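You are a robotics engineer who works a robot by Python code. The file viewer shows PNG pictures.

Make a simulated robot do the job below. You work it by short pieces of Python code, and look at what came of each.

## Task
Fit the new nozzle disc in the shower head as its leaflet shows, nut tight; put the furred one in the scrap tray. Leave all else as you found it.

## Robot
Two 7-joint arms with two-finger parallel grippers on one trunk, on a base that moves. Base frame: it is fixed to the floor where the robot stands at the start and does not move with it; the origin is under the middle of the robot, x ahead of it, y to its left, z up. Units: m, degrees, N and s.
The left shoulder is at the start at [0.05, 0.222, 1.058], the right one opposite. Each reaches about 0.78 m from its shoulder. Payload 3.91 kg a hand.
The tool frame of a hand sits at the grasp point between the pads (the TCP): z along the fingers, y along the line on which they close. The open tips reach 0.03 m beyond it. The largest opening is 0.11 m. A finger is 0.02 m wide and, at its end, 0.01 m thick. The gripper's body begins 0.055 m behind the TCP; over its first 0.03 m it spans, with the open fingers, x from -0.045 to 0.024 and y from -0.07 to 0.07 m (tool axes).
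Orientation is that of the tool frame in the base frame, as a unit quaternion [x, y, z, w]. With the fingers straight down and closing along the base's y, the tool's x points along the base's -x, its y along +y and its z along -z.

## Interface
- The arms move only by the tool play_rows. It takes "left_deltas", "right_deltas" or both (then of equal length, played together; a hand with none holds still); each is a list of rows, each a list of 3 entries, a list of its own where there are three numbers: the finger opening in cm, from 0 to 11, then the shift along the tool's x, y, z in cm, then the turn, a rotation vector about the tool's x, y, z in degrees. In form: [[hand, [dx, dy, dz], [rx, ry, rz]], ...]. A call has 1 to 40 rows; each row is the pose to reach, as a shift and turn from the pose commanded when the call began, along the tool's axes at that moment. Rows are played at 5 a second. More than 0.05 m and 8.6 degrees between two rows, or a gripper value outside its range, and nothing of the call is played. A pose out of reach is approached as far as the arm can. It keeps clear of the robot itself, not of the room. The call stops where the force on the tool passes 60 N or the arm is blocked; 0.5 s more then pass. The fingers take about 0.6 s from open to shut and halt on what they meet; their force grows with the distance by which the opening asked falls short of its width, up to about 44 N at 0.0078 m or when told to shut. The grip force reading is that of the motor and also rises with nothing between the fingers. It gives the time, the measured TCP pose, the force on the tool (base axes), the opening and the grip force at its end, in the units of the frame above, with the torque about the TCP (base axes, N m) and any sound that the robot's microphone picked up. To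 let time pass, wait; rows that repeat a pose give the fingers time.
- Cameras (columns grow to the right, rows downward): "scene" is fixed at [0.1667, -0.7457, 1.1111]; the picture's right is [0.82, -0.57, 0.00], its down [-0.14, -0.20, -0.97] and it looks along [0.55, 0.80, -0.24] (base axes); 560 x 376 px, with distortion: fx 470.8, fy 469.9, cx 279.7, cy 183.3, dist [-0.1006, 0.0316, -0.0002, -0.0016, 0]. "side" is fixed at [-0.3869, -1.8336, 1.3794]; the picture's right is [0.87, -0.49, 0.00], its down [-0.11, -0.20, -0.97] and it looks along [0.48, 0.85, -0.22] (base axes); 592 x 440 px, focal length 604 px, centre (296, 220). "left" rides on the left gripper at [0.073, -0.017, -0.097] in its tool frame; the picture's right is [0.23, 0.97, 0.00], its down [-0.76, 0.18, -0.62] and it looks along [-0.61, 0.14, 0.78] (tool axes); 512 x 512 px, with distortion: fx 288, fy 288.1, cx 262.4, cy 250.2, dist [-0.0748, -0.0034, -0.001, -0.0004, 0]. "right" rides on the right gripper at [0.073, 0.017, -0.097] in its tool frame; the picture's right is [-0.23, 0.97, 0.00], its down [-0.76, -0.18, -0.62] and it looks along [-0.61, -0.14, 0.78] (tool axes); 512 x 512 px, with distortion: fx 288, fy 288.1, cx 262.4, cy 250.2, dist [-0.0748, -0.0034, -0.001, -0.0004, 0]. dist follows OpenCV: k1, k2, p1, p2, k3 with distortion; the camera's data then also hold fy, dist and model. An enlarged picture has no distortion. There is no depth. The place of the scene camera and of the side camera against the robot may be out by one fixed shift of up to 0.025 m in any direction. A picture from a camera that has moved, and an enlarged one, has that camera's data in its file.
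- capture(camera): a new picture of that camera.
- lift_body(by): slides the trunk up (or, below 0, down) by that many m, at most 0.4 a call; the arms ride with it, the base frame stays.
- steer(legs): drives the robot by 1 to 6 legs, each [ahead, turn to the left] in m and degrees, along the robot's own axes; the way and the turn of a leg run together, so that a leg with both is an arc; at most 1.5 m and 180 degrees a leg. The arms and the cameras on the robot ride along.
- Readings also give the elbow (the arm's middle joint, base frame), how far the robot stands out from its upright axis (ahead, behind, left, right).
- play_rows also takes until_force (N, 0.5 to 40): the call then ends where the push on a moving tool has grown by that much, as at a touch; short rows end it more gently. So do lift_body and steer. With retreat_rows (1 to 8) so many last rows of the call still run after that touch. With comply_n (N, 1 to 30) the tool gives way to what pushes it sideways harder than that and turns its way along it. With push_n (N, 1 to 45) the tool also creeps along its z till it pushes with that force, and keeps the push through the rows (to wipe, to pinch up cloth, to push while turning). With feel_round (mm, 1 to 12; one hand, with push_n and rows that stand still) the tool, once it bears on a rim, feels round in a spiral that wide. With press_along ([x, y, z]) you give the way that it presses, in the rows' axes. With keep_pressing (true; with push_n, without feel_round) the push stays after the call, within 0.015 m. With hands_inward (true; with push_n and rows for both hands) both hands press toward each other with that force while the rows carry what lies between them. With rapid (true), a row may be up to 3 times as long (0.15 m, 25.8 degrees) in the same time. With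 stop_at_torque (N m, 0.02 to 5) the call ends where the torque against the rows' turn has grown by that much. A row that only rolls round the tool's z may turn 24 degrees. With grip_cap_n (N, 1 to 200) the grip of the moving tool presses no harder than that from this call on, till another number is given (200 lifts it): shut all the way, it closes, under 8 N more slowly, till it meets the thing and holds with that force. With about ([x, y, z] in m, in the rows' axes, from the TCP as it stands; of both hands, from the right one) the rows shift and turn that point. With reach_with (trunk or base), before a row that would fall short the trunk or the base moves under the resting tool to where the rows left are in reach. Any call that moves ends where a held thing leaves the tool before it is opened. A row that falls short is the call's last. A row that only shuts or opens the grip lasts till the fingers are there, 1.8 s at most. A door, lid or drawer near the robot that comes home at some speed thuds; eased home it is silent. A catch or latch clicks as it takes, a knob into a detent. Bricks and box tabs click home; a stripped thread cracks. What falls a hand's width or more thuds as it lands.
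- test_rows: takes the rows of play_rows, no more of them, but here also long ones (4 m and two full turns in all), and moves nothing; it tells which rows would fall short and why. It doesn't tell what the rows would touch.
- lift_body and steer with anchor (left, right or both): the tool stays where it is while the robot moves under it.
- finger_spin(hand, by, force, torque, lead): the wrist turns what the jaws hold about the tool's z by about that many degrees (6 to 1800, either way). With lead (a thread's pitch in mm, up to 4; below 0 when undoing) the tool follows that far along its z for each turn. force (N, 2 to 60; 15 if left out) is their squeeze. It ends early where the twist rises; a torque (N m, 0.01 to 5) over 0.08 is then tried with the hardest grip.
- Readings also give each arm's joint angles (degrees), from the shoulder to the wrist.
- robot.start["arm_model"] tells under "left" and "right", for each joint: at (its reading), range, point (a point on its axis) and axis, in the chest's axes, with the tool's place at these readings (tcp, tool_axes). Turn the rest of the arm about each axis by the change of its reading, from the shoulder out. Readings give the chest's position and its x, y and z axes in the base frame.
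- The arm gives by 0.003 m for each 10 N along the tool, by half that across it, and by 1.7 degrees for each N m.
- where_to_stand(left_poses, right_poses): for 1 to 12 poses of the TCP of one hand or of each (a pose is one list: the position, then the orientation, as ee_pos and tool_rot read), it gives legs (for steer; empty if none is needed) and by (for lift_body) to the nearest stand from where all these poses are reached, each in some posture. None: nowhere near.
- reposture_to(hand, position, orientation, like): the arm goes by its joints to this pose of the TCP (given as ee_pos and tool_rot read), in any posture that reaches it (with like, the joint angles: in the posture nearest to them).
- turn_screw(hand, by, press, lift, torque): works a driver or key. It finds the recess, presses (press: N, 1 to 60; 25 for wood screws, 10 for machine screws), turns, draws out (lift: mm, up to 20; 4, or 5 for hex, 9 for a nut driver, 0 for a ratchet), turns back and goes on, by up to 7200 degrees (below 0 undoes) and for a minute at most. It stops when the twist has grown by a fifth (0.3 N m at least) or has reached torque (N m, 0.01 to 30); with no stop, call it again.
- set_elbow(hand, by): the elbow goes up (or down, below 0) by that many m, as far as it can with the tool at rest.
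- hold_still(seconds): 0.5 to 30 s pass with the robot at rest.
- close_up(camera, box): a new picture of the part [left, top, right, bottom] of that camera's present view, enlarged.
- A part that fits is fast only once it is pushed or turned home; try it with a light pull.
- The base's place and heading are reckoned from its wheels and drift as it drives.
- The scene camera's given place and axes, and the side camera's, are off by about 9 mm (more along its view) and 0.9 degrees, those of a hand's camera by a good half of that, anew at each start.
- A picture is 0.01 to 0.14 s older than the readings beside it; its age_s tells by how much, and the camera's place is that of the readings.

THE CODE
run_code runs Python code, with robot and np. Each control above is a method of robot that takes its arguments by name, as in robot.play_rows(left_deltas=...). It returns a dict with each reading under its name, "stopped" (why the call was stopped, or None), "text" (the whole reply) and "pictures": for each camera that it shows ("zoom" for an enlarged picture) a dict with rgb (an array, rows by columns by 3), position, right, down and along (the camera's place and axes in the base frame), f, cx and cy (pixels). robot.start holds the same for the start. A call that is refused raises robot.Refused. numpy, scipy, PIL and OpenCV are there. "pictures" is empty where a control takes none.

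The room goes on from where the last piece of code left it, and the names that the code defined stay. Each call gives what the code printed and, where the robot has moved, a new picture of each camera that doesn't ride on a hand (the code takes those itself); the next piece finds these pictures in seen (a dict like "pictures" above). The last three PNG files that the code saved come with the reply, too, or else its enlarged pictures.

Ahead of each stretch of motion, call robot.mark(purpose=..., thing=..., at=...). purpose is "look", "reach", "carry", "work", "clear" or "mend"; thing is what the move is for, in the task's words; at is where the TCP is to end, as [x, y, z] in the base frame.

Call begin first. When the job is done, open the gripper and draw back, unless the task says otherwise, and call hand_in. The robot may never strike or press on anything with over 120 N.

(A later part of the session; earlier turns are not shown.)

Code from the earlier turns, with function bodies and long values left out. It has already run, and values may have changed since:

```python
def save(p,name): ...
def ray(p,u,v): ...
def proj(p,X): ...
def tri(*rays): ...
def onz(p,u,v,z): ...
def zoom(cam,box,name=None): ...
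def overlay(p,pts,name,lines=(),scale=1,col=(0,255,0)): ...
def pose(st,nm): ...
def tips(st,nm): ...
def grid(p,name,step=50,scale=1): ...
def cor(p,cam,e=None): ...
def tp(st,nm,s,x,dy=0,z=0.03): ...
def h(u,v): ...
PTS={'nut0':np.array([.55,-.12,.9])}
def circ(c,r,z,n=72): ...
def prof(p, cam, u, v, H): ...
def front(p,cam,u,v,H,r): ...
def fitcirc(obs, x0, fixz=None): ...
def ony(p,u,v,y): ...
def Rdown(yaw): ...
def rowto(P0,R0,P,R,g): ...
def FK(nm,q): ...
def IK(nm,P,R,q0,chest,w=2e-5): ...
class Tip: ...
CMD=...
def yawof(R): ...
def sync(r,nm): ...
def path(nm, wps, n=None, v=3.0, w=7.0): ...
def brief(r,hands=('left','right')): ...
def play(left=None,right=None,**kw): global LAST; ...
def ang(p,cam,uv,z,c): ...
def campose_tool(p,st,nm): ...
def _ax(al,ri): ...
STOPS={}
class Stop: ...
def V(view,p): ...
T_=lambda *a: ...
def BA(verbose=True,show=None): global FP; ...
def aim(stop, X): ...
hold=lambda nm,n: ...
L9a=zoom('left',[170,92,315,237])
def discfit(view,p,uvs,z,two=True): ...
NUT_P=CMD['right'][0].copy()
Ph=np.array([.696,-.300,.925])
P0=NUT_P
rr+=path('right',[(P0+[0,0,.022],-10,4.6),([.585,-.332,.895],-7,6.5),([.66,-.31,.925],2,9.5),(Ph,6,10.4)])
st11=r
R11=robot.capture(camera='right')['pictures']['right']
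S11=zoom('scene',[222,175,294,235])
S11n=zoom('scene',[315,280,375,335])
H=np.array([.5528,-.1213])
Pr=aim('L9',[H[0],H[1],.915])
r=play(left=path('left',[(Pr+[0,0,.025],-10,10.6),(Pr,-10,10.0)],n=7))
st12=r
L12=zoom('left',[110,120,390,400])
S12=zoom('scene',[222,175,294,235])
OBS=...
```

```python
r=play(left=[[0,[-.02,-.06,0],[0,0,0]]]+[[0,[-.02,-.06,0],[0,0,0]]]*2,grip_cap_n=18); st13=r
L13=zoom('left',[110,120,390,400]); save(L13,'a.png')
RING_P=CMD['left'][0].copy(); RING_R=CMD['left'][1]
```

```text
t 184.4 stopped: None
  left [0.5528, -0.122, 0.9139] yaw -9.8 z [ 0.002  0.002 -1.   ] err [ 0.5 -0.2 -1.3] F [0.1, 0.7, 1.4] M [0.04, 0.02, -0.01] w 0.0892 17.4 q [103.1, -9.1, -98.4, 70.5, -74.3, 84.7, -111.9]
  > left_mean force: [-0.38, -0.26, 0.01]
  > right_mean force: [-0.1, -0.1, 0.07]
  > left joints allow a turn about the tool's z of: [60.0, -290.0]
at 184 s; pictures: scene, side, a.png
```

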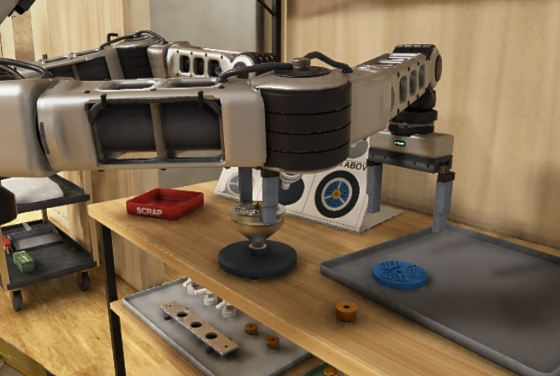

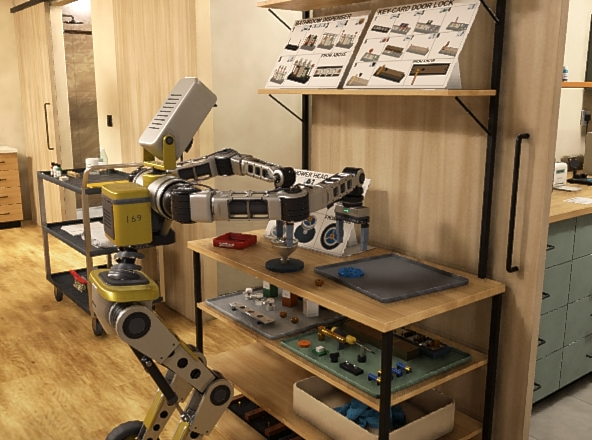

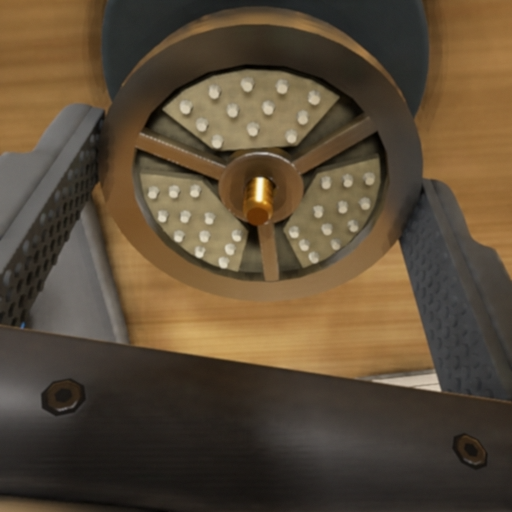

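```python
Pq=np.array([.565,.04,.830])
robot.mark(purpose='carry',thing='spoked ring',at=Pq.tolist())
r=play(left=[[0,[0,0,-d],[0,0,0]] for d in (.3,.8,1.4,2.1,2.8,3.4)],until_force=8); st14=r
L14=zoom('left',[110,120,390,400]); save(L14,'a.png')
S14=zoom('scene',[222,175,294,235]); grid(S14,'b.png',scale=2)
```

```text
t 186.3 stopped: None
  left [0.5539, -0.1209, 0.9484] yaw -9.8 z [ 0.002  0.002 -1.   ] err [ 1.6  0.9 -0.8] F [0.4, 0.0, 0.0] M [-0.01, 0.01, 0.0] w 0.0892 16.9 q [106.0, -9.2, -95.7, 68.8, -72.3, 88.2, -112.9]
  > left joints allow a turn about the tool's z of: [60.0, -280.0]
at 186 s; pictures: scene, side, a.png, b.png
```

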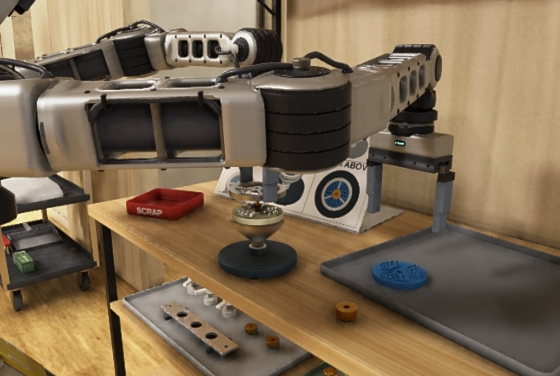

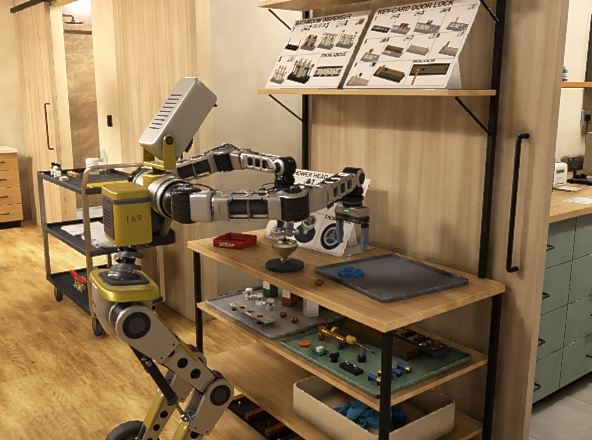

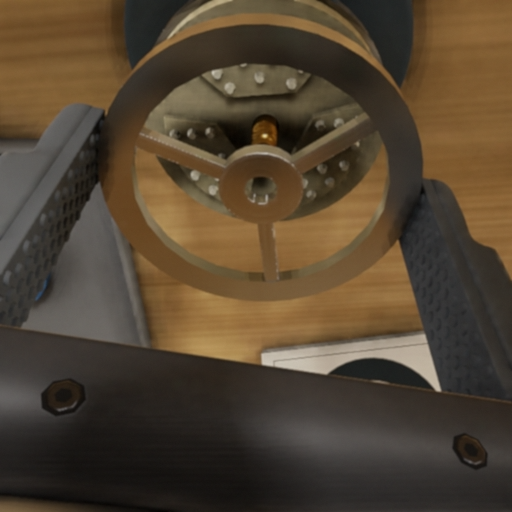

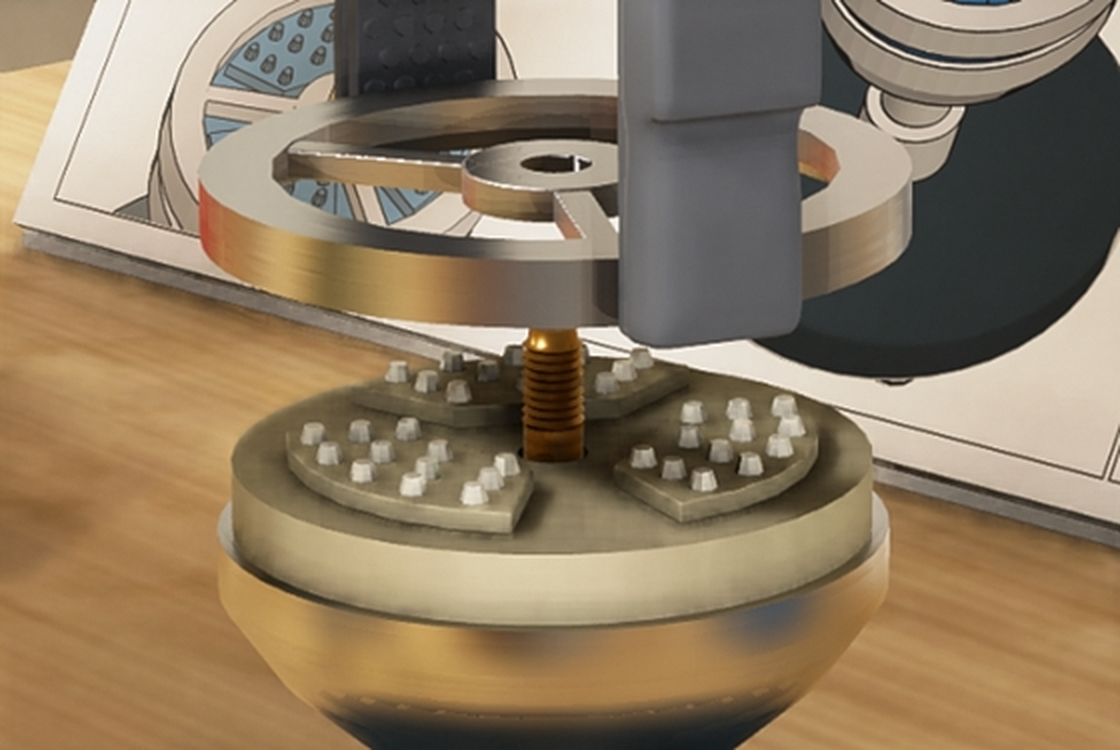

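```python
r=play(left=path('left',[([.556,-.06,.955],-10,0),([.562,.02,.925],-10,0),([.565,.04,.87],-10,0),([.565,.04,.839],-10,0)]))
r=play(left=[[0,[0,0,d],[0,0,0]] for d in (.3,.55,.75,.9,1.05,1.2,1.35)],until_force=2.5); st15=r
L15=zoom('left',[110,120,390,400]); save(L15,'a.png')
S15=zoom('scene',[170,195,270,260]); grid(S15,'b.png',scale=2)
for nm,uv,r_ in[('disc top',(552,553),.041),('disc bot',(552,622),.041),('body top',(552,629),.043)]: print(nm,front(S14,'scene',*h(*uv),PTS['stud'][:2],r_))
```

```text
t 188.9 stopped: None
  left [0.5638, 0.0397, 0.8375] yaw -9.8 z [ 0.004  0.002 -1.   ] err [-1.2 -0.3 -1.5] F [0.0, 0.0, -0.5] M [0.01, 0.03, -0.02] w 0.0892 17.3 q [97.7, 19.8, -105.8, 96.8, -84.3, 76.3, -114.5]
  > left joints allow a turn about the tool's z of: [50.0, -290.0]
t 190.6 stopped: stopped in row 6 (left hand): the force on the tool changed by as much as was asked; the commanded pose now lies on the row's line, as far along as the tool got
  left [0.5646, 0.0393, 0.8305] yaw -9.8 z [ 0.002 -0.    -1.   ] err [-0.4 -0.7  5. ] F [0.7, 0.5, 1.4] M [-0.02, 0.02, 0.04] w 0.0892 17.7 q [96.8, 19.7, -106.2, 96.6, -85.1, 75.5, -114.5]
  > left joints allow a turn about the tool's z of: [50.0, -290.0]
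  > stopped in row 6 (left hand): the force on the tool changed by as much as was asked; the commanded pose now lies on the row's line, as far along as the tool got
disc top [ 0.5312 -0.1567  0.8883]
disc bot [ 0.5311 -0.1567  0.8795]
body top [ 0.5301 -0.1584  0.8793]
at 191 s; pictures: scene, side, a.png, b.png
```

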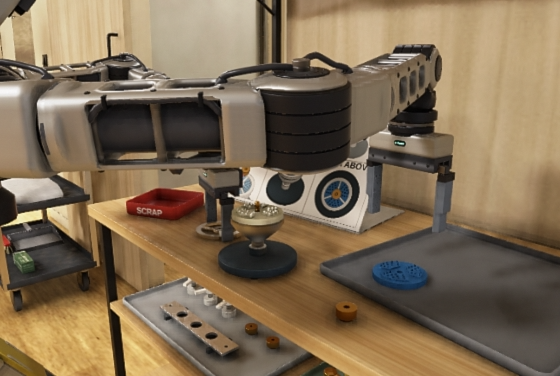

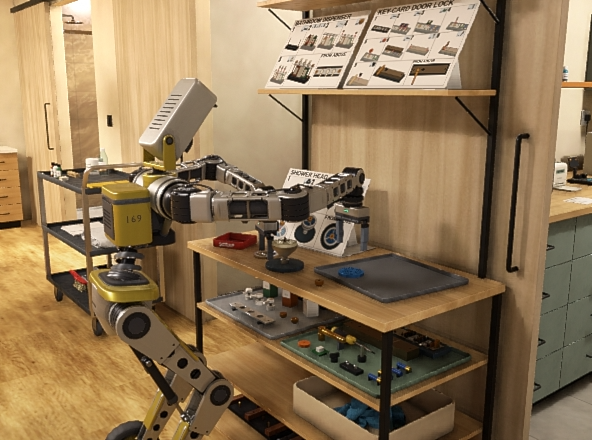

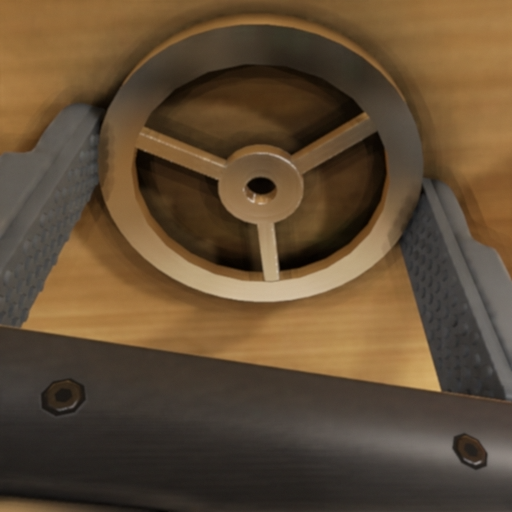

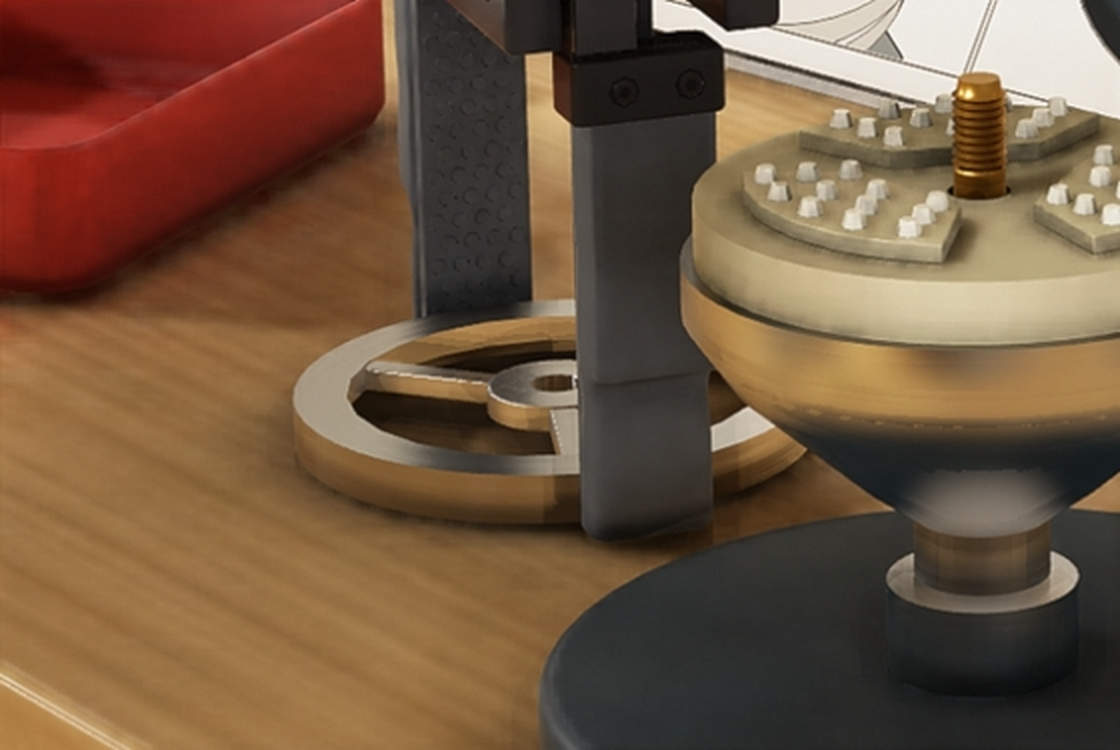

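```python
RB_P=CMD['left'][0].copy(); RB_R=CMD['left'][1]
Po=np.array([RING_P[0],RING_P[1],.9125])
robot.mark(purpose='clear',thing='spoked ring',at=(RB_P+[0,0,.02]).tolist())
ll=[[9.7,[0,0,0],[0,0,0]],[10.2,[0,0,0],[0,0,0]]]; CMD['left'][2]=10.2
robot.mark(purpose='reach',thing='furred disc',at=Po.tolist())
ll+=path('left',[(RB_P+[0,0,.03],-10,10.2),([.563,.03,.92],-10,10.2),([.558,-.04,.958],-10,10.2),([Po[0],-.112,.952],-10,10.2),(Po+[0,0,.015],-10,10),(Po,-10,9.6)])
r=play(left=ll); st16=r
L16=zoom('left',[110,120,390,400]); grid(L16,'a.png',scale=2)
Stop('L16',st16,'left',L16)
S16=zoom('scene',[222,175,294,235]); overlay(cor(S16,'scene'),tips(st16,'left'),'b.png',scale=2)
print(proj(V('L16',L16),PTS['stud'])*2+.5)
```

```text
t 194.8 stopped: None
  left [0.5523, -0.1202, 0.9117] yaw -10.1 z [-0.002  0.002 -1.   ] err [-0.   1.6 -0.8] F [-1.2, -0.2, -0.4] M [-0.02, 0.0, -0.01] w 0.1003 0.0 q [102.4, -9.1, -98.1, 70.5, -75.1, 84.9, -112.0]
  > left joints allow a turn about the tool's z of: [60.0, -290.0]
L16 cam-vs-tcp [ 0.4 -0.4 -0.8] [ 0.05 -0.11  0.12]
[[507.1041 445.3672]]
at 195 s; pictures: scene, side, a.png, b.png
```

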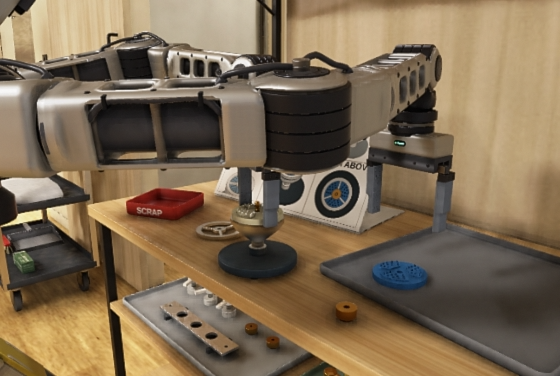

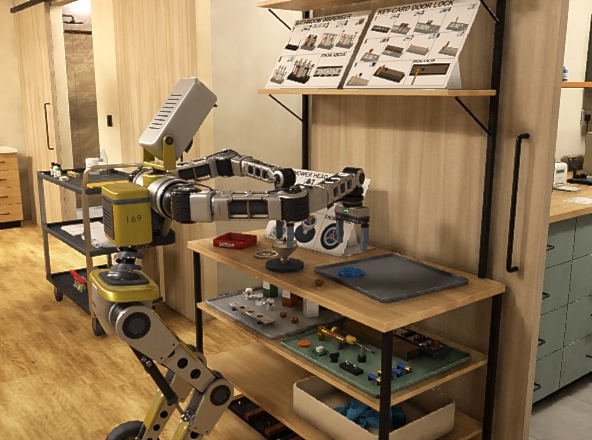

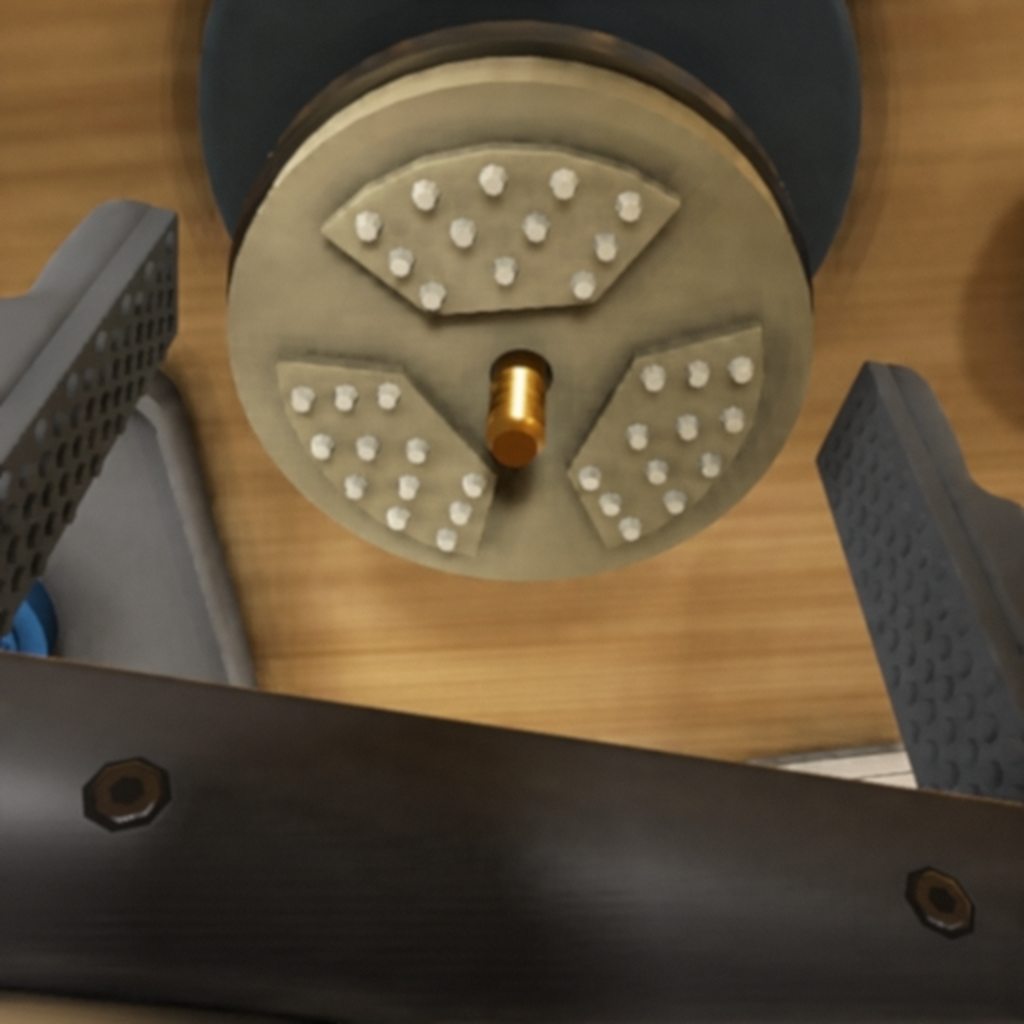

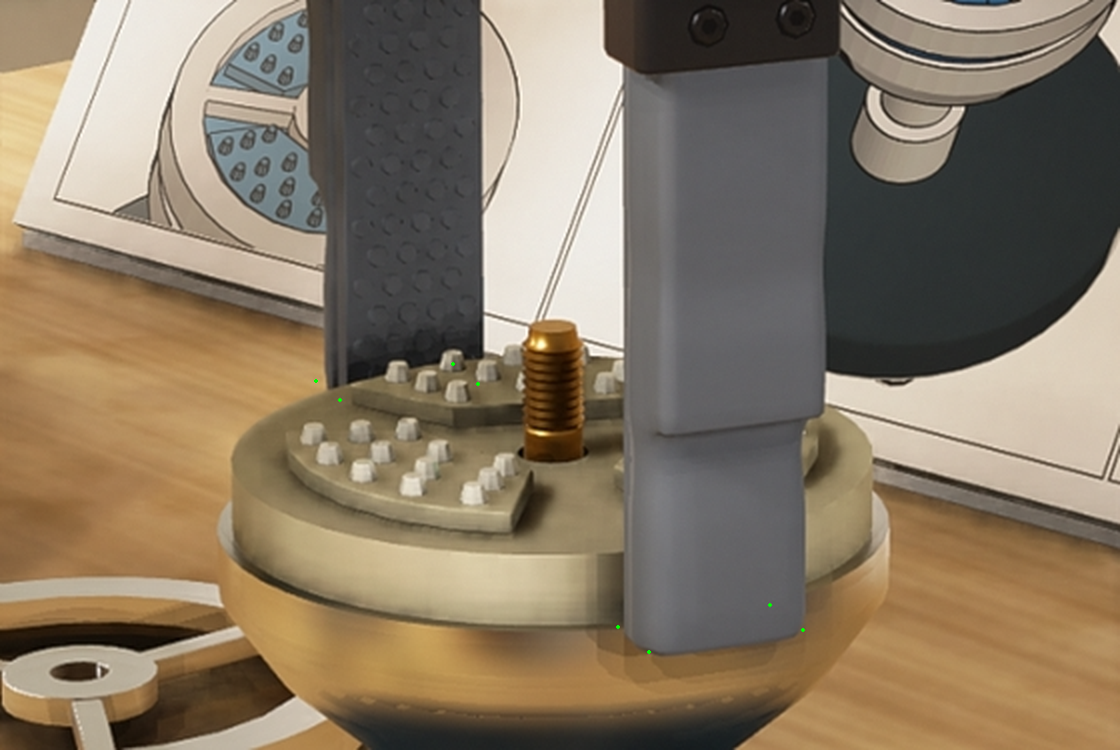

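```python
r=play(left=[[0,[0,-.05,0],[0,0,0]]]*3,grip_cap_n=18)
print(r['left_grip_width'])
assert 0.078<r['left_grip_width']<0.0835
robot.mark(purpose='carry',thing='furred disc',at=[.534,.236,.834])
r=play(left=[[0,[0,0,-d],[0,0,0]] for d in (.3,.8,1.5,2.2,3.0,3.7)],until_force=8); st17=r
L17=zoom('left',[110,120,390,400]); save(L17,'a.png')
S17=zoom('scene',[222,175,294,235]); grid(S17,'b.png',scale=2)
```

```text
t 196.6 stopped: None
  left [0.5516, -0.1212, 0.9115] yaw -10.1 z [-0.002  0.004 -1.   ] err [-0.6  1.1 -1. ] F [-0.4, -0.1, 0.7] M [0.01, 0.01, -0.02] w 0.0795 15.3 q [102.4, -9.3, -98.1, 70.4, -75.1, 85.0, -112.0]
  > left_mean force: [0.25, -0.13, -0.01]
  > right_mean force: [-0.2, -0.02, -0.03]
  > left joints allow a turn about the tool's z of: [60.0, -290.0]
0.0795
t 198.7 stopped: None
  left [0.5534, -0.1207, 0.949] yaw -10.1 z [-0.002  0.004 -1.   ] err [ 1.2  1.6 -0.5] F [0.2, -0.1, -0.3] M [-0.03, 0.04, -0.01] w 0.0795 15.1 q [105.8, -9.1, -95.1, 68.9, -72.8, 88.8, -113.0]
  > left joints allow a turn about the tool's z of: [60.0, -290.0]
at 199 s; pictures: scene, side, a.png, b.png
```

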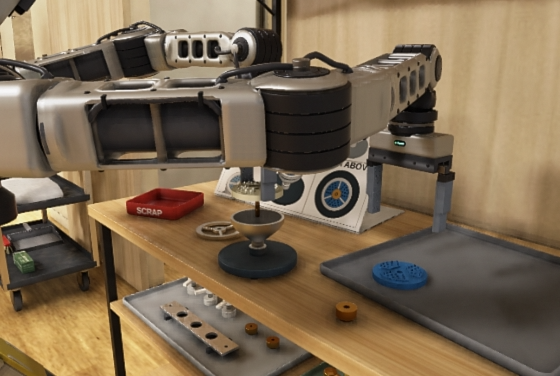

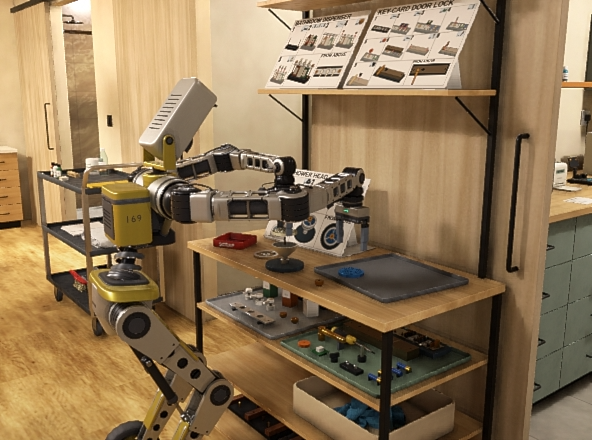

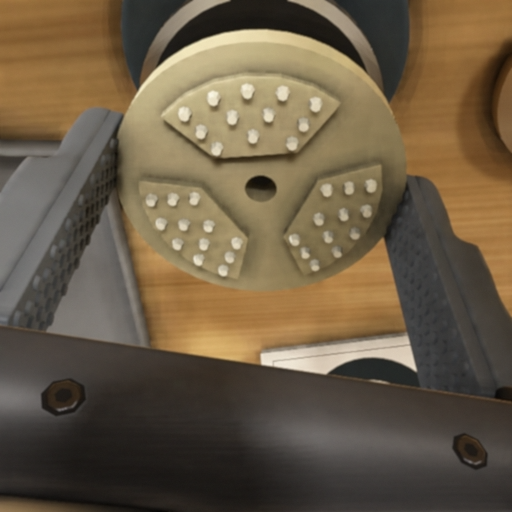

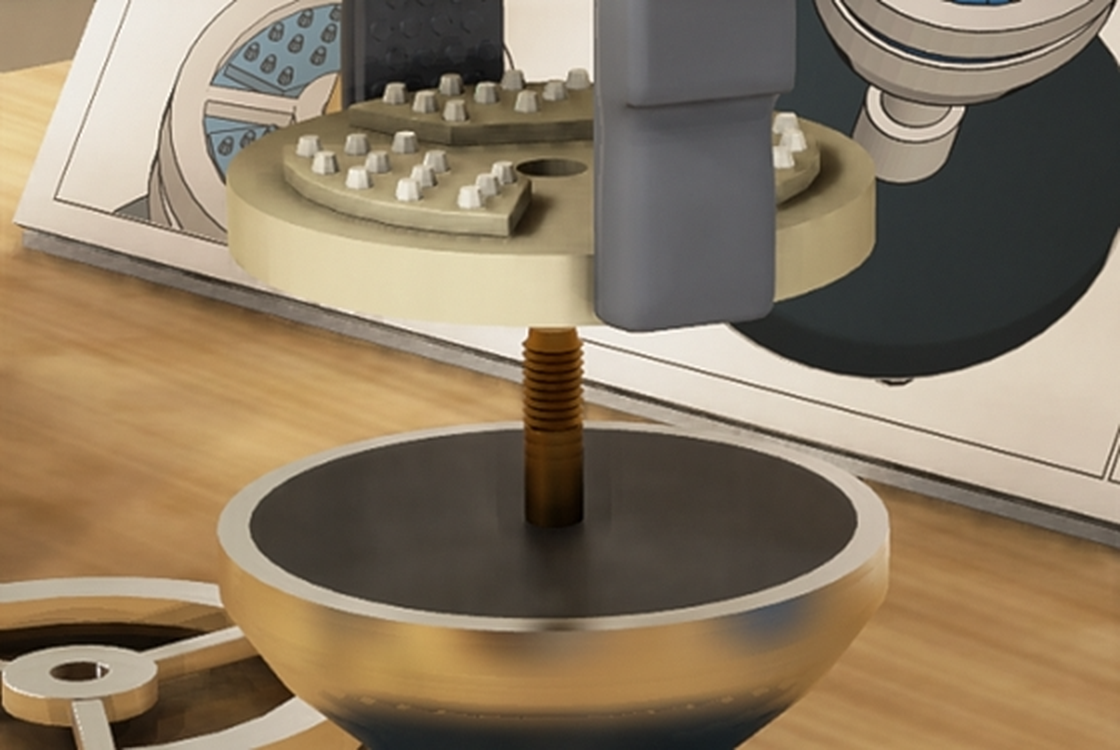

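```python
R17=zoom('right',[200,82,330,212]); grid(R17,'a.png',scale=2)
Stop('R17',st17,'right',R17); print(st17['right_ee_pos'],st11['right_ee_pos'],CMD['right'][0])
print(proj(V('R17',R17),PTS['new0'])*2+.5)
S17n=zoom('scene',[355,190,465,300]); overlay(cor(S17n,'scene'),tips(st17,'right'),'b.png',scale=2)
print(proj(cor(S17n,'scene'),tips(st17,'right'))*2+.5)
```

```text
R17 cam-vs-tcp [ 0.5  1.2 -1.1] [-0.01  0.04 -0.2 ]
[0.6962, -0.2987, 0.9246] [0.6966, -0.2985, 0.9248] [ 0.696 -0.3    0.925]
[[508.1445 572.0972]]
[[749.8952 257.6679]
 [793.5124 270.3216]
 [696.2936 279.4714]
 [740.1478 292.6297]
 [349.9893 141.6515]
 [315.7832 131.728 ]
 [295.1267 159.103 ]
 [260.8889 148.8301]]
at 199 s; pictures: a.png, b.png
```

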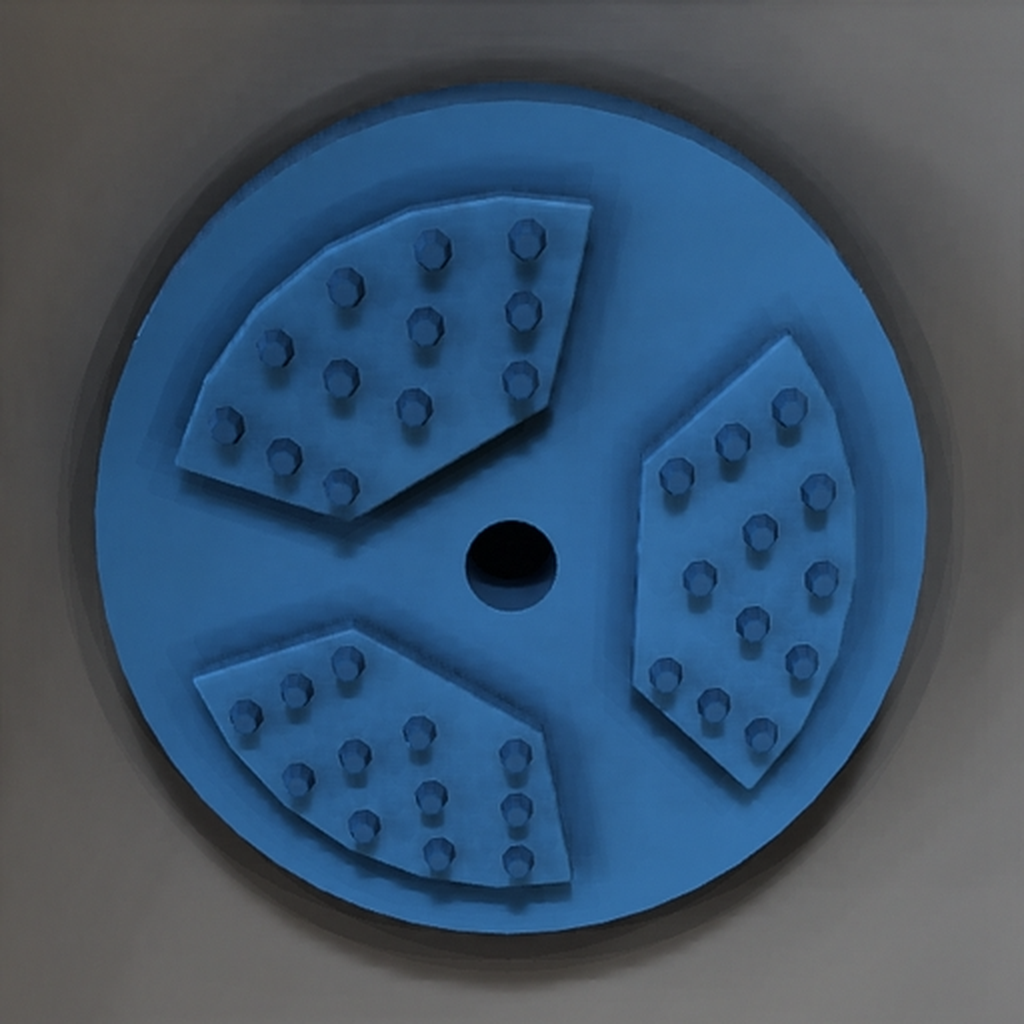

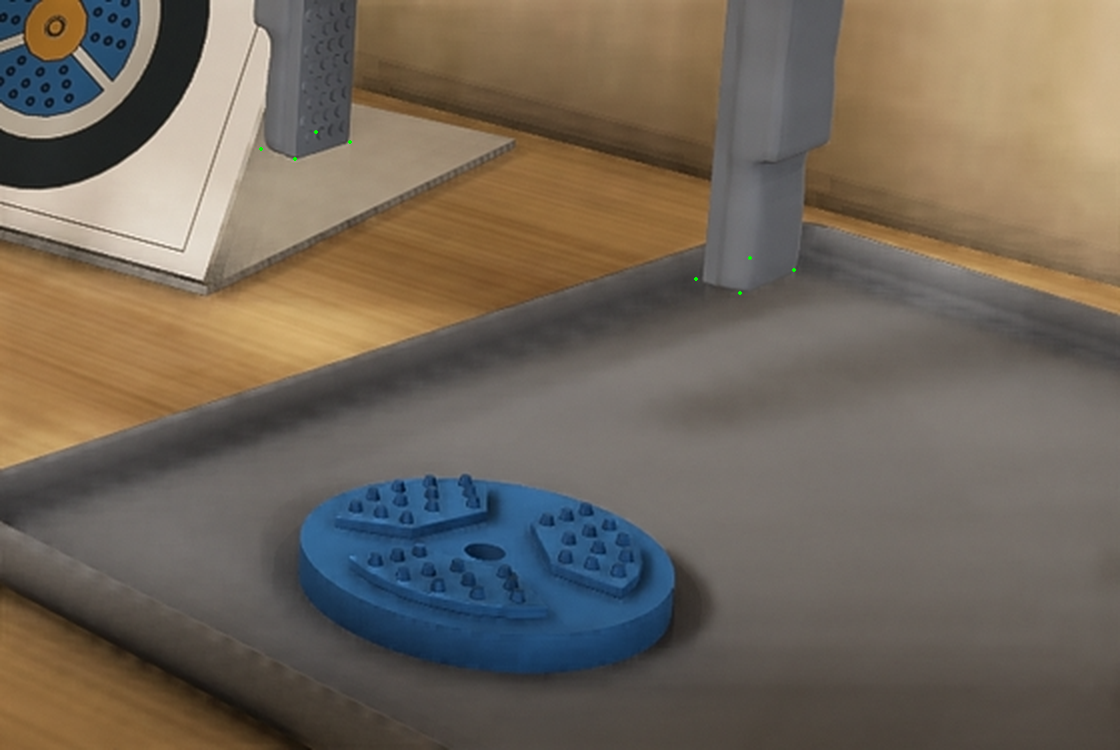

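```python
OBS+=[('R17',R17,'new0',*h(511,565),1.),('scene',S17n,T_('R17',1,1),*h(297,159),1.2),('scene',S17n,T_('R17',1,-1),*h(350,143),1.2),('scene',S17n,T_('R17',-1,1),*h(702,281),1.2)]
BA(show=['stud','new0'])
STOPS['R17'].off=CMD['right'][0]-STOPS['R17'].T()[0]; print(STOPS['R17'].off)
s,a=discfit('R17',R17,[(226,428),(527,243),(790,412),(761,738),(517,865),(245,720)],PTS['new0'][2]+.005); print('new',s,np.sort(a%120))
Pd=aim('R17',PTS['new0']+[0,0,.024])
ll=path('left',[([.551,-.04,.956],-10,0),([.542,.14,.935],-9,0),([.535,.226,.90],-8.4,0),([.534,.236,.862],-8.4,0),([.534,.236,.842],-8.4,0)])
rr=hold('right',len(ll)-9)+path('right',[(Pd+[0,0,.03],6,10.2),(Pd,6,9.6)],n=9)
print(len(ll),robot.test_rows(left_deltas=ll,right_deltas=rr)['text'])
r=play(left=ll,right=rr); st18=r
L18=robot.capture(camera='left')['pictures']['left']; save(L18,'a.png')
R18=zoom('right',[122,120,402,400]); grid(R18,'b.png',scale=2); Stop('R18',st18,'right',R18)
S18=zoom('scene',[355,235,455,305]); overlay(cor(S18,'scene'),tips(st18,'right'),'c.png',scale=2)
print(proj(V('R18',R18),PTS['new0'])*2+.5)
```

```text
shift [0.0142 0.0113 0.0006] FP [-0.304   0.616   0.1161] cost 18.05898962575108
scene [ 4.6 -7.5 16. ] [-0.23 -0.27 -0.18]
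side [ 8.3 -2.1 22. ] [0.83 0.37 0.02]
left [ 5.1 -2.4 -1.7] [-0.08  0.02 -0.38]
right [-0.3  2.6 -4.5] [ 0.19 -0.07  0.2 ]
new0 [ 0.6976 -0.2965  0.8115] [0.7 0.6 0.9]
stud [ 0.5527 -0.1218  0.9048] [0.4 0.4 0.7]
R0 [ 0.3436 -0.313   0.9769] [-0.3  0.  -0.1] [ 0.    0.01 -0.01]
L0 [0.4598 0.0704 0.9986] [-0.1 -0.2 -0.1] [-0.04 -0.02 -0.02]
R2 [ 0.5403 -0.1549  1.0094] [0.8 0.2 0.2] [ 0.02  0.   -0.07]
R3 [ 0.5521 -0.1222  0.9586] [ 0.2 -0.5  0. ] [-0.03  0.02  0.01]
L9 [ 0.5496 -0.1121  0.9847] [-0.4  0.3 -0.2] [0.   0.02 0.02]
L12 [ 0.5525 -0.1211  0.9144] [-0.4  0.3  0.1] [0.01 0.   0.02]
L16 [ 0.5524 -0.1203  0.9114] [ 0. -0. -0.] [ 0.  0. -0.]
R17 [ 0.6967 -0.2984  0.9243] [ 0.3 -0.1  0.1] [ 0.   -0.   -0.01]
big: []
[-0.0007 -0.0016  0.0007]
new [ 0.6975 -0.2966  0.0302] [ 50.3556  50.505   50.5768 114.1802 114.3217 114.3679]
19 every row is in reach
t 204.1 stopped: None
  left [0.5317, 0.2374, 0.8413] yaw -8.6 z [ 0.  0. -1.] err [-2.3  1.4 -0.7] F [0.4, 0.8, -0.7] M [0.01, 0.0, -0.01] w 0.0795 14.7 q [98.5, 57.7, -107.1, 115.5, -90.0, 79.2, -131.6]
  right [0.6993, -0.2975, 0.8437] yaw 5.8 z [ 0.013 -0.019 -1.   ] err [2.3 0.6 7.5] F [-0.3, -1.0, 11.8] M [-0.73, -0.07, -0.05] w 0.096 0.1 q [82.8, 40.1, -83.3, 65.8, -97.2, 89.5, -160.5]
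  > left joints allow a turn about the tool's z of: [40.0, -300.0]
  > right joints allow a turn about the tool's z of: [330.0, -10.0]
R18 cam-vs-tcp [ 0.4  1.2 -2.6] [-0.08  0.12  0.04]
[[522.251  304.1167]]
at 204 s; pictures: scene, side, a.png, b.png, c.png
```

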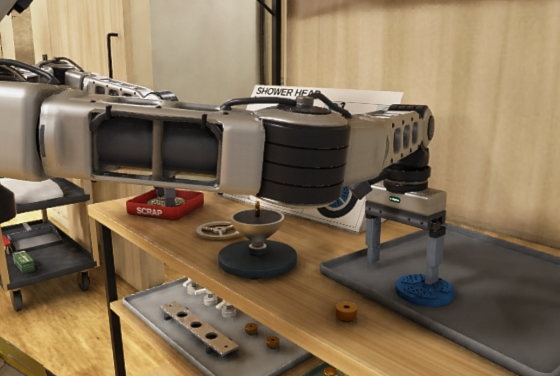

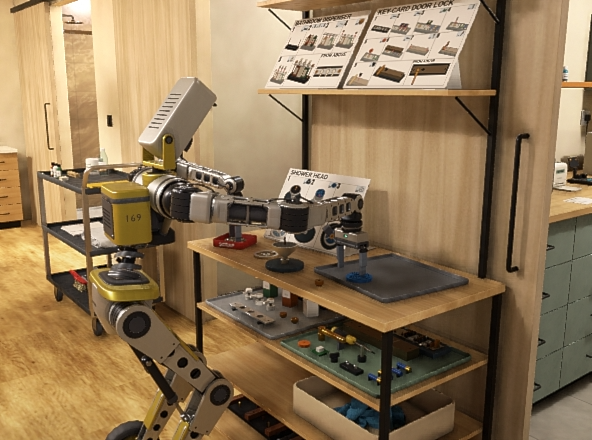

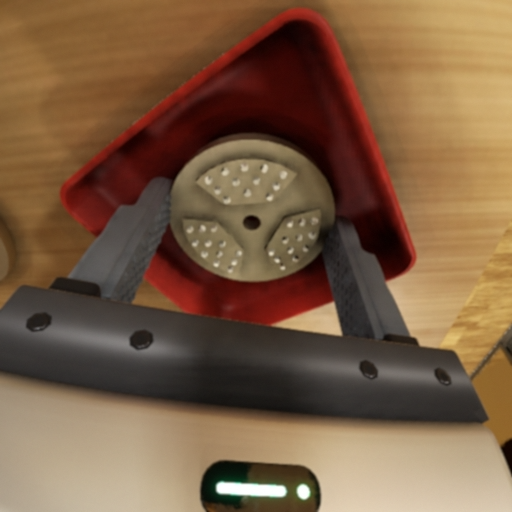

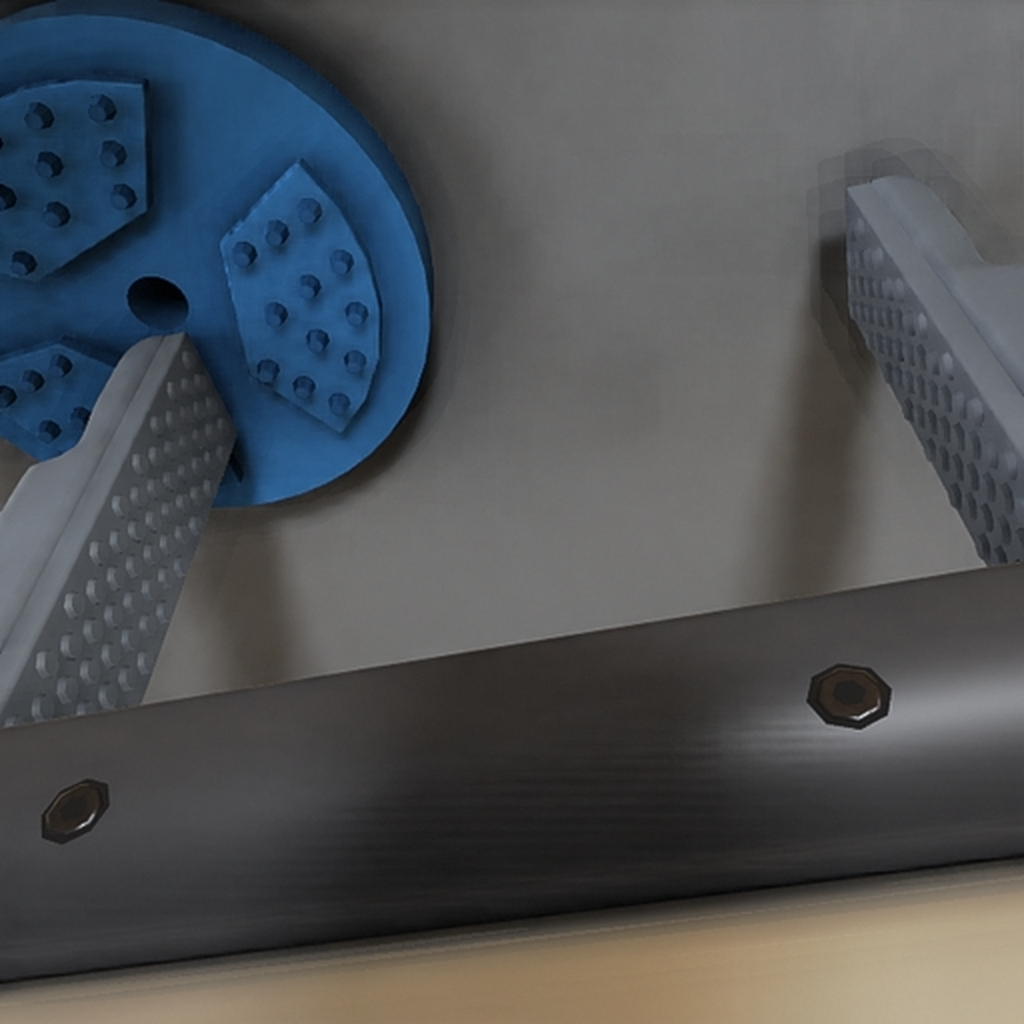

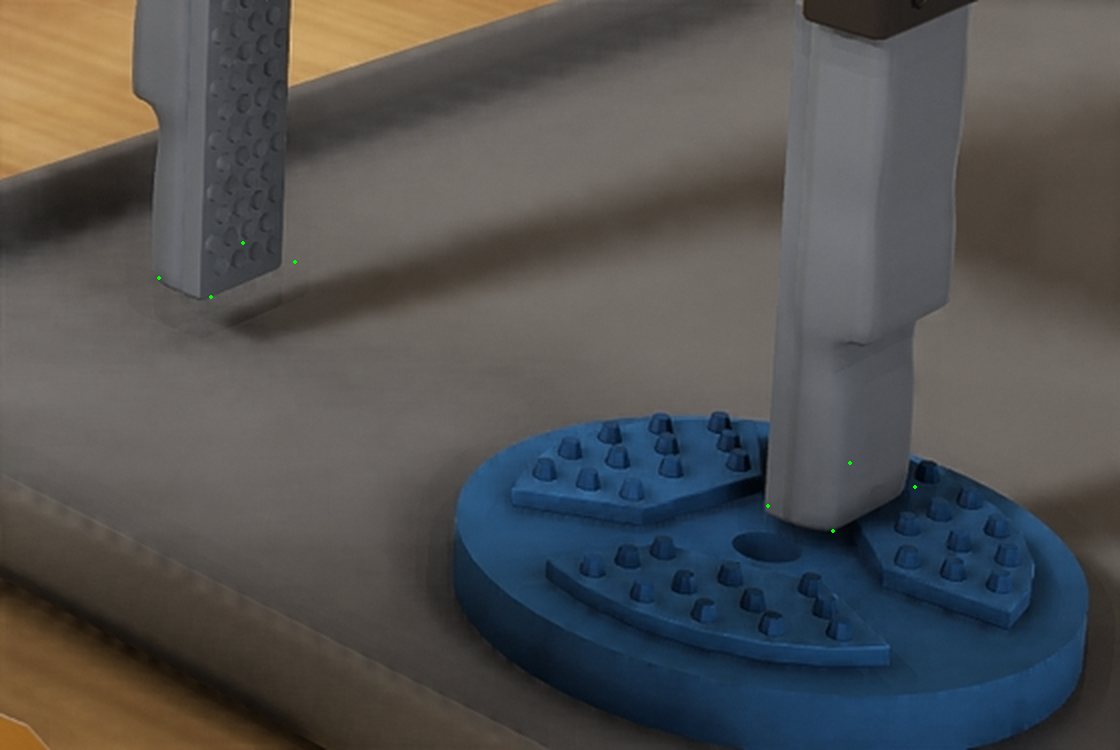

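```python
print(st18['text'][-400:])
Xa=onz(V('R18',R18),*h(158,304),.8115); Xb=onz(cor(S18,'scene'),*h(767,547),.8115); print(Xa,Xb)
Xn=(Xa+Xb)/2
robot.mark(purpose='mend',thing='new nozzle disc',at=(Xn+[0,0,.024]).tolist())
P0=CMD['right'][0]
r=play(right=path('right',[(P0+[0,0,.022],6,9.8),(P0+[0,-.008,.034],6,10.2),([Xn[0]-.001,Xn[1]-.001,.872],6,10.4)],n=7)); st19=r
R19=zoom('right',[152,80,382,310]); grid(R19,'a.png',scale=2); Stop('R19',st19,'right',R19)
S19=zoom('scene',[365,235,475,315]); overlay(cor(S19,'scene'),tips(st19,'right'),'b.png',scale=2)
print(proj(V('R19',R19),Xn)*2+.5)
```

```text
-0.3998, 1.0346]
left joints allow a turn about the tool's z of: [40.0, -300.0]
right joints allow a turn about the tool's z of: [330.0, -10.0]
trunk travel left (down, up): [-0.304, 0.178]
robot x, y, heading: [0.1405, 0.0018, -0.3]
stands out: [0.605, 0.293, 0.531, 0.461]
chest position: [0.1385, 0.0001, 1.0644]
chest axes: [[1.0, 0.0004, 0.0012], [-0.0004, 1.0, -0.0007], [-0.0012, 0.0007, 1.0]]
[ 0.6911 -0.3508  0.8115] [ 0.6899 -0.3508  0.8115]
t 205.9 stopped: None
  right [0.6894, -0.349, 0.872] yaw 6.3 z [ 0.012  0.003 -1.   ] err [-0.1  2.8  0. ] F [-0.4, 0.2, -0.7] M [-0.02, -0.02, -0.01] w 0.104 0.0 q [85.1, 46.3, -81.6, 65.3, -95.2, 92.4, -167.6]
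  > right joints allow a turn about the tool's z of: [340.0, 0.0]
R19 cam-vs-tcp [0.9 0.3 0.6] [-0.02  0.2   0.01]
[[479.2739 469.2668]]
at 206 s; pictures: scene, side, a.png, b.png
```

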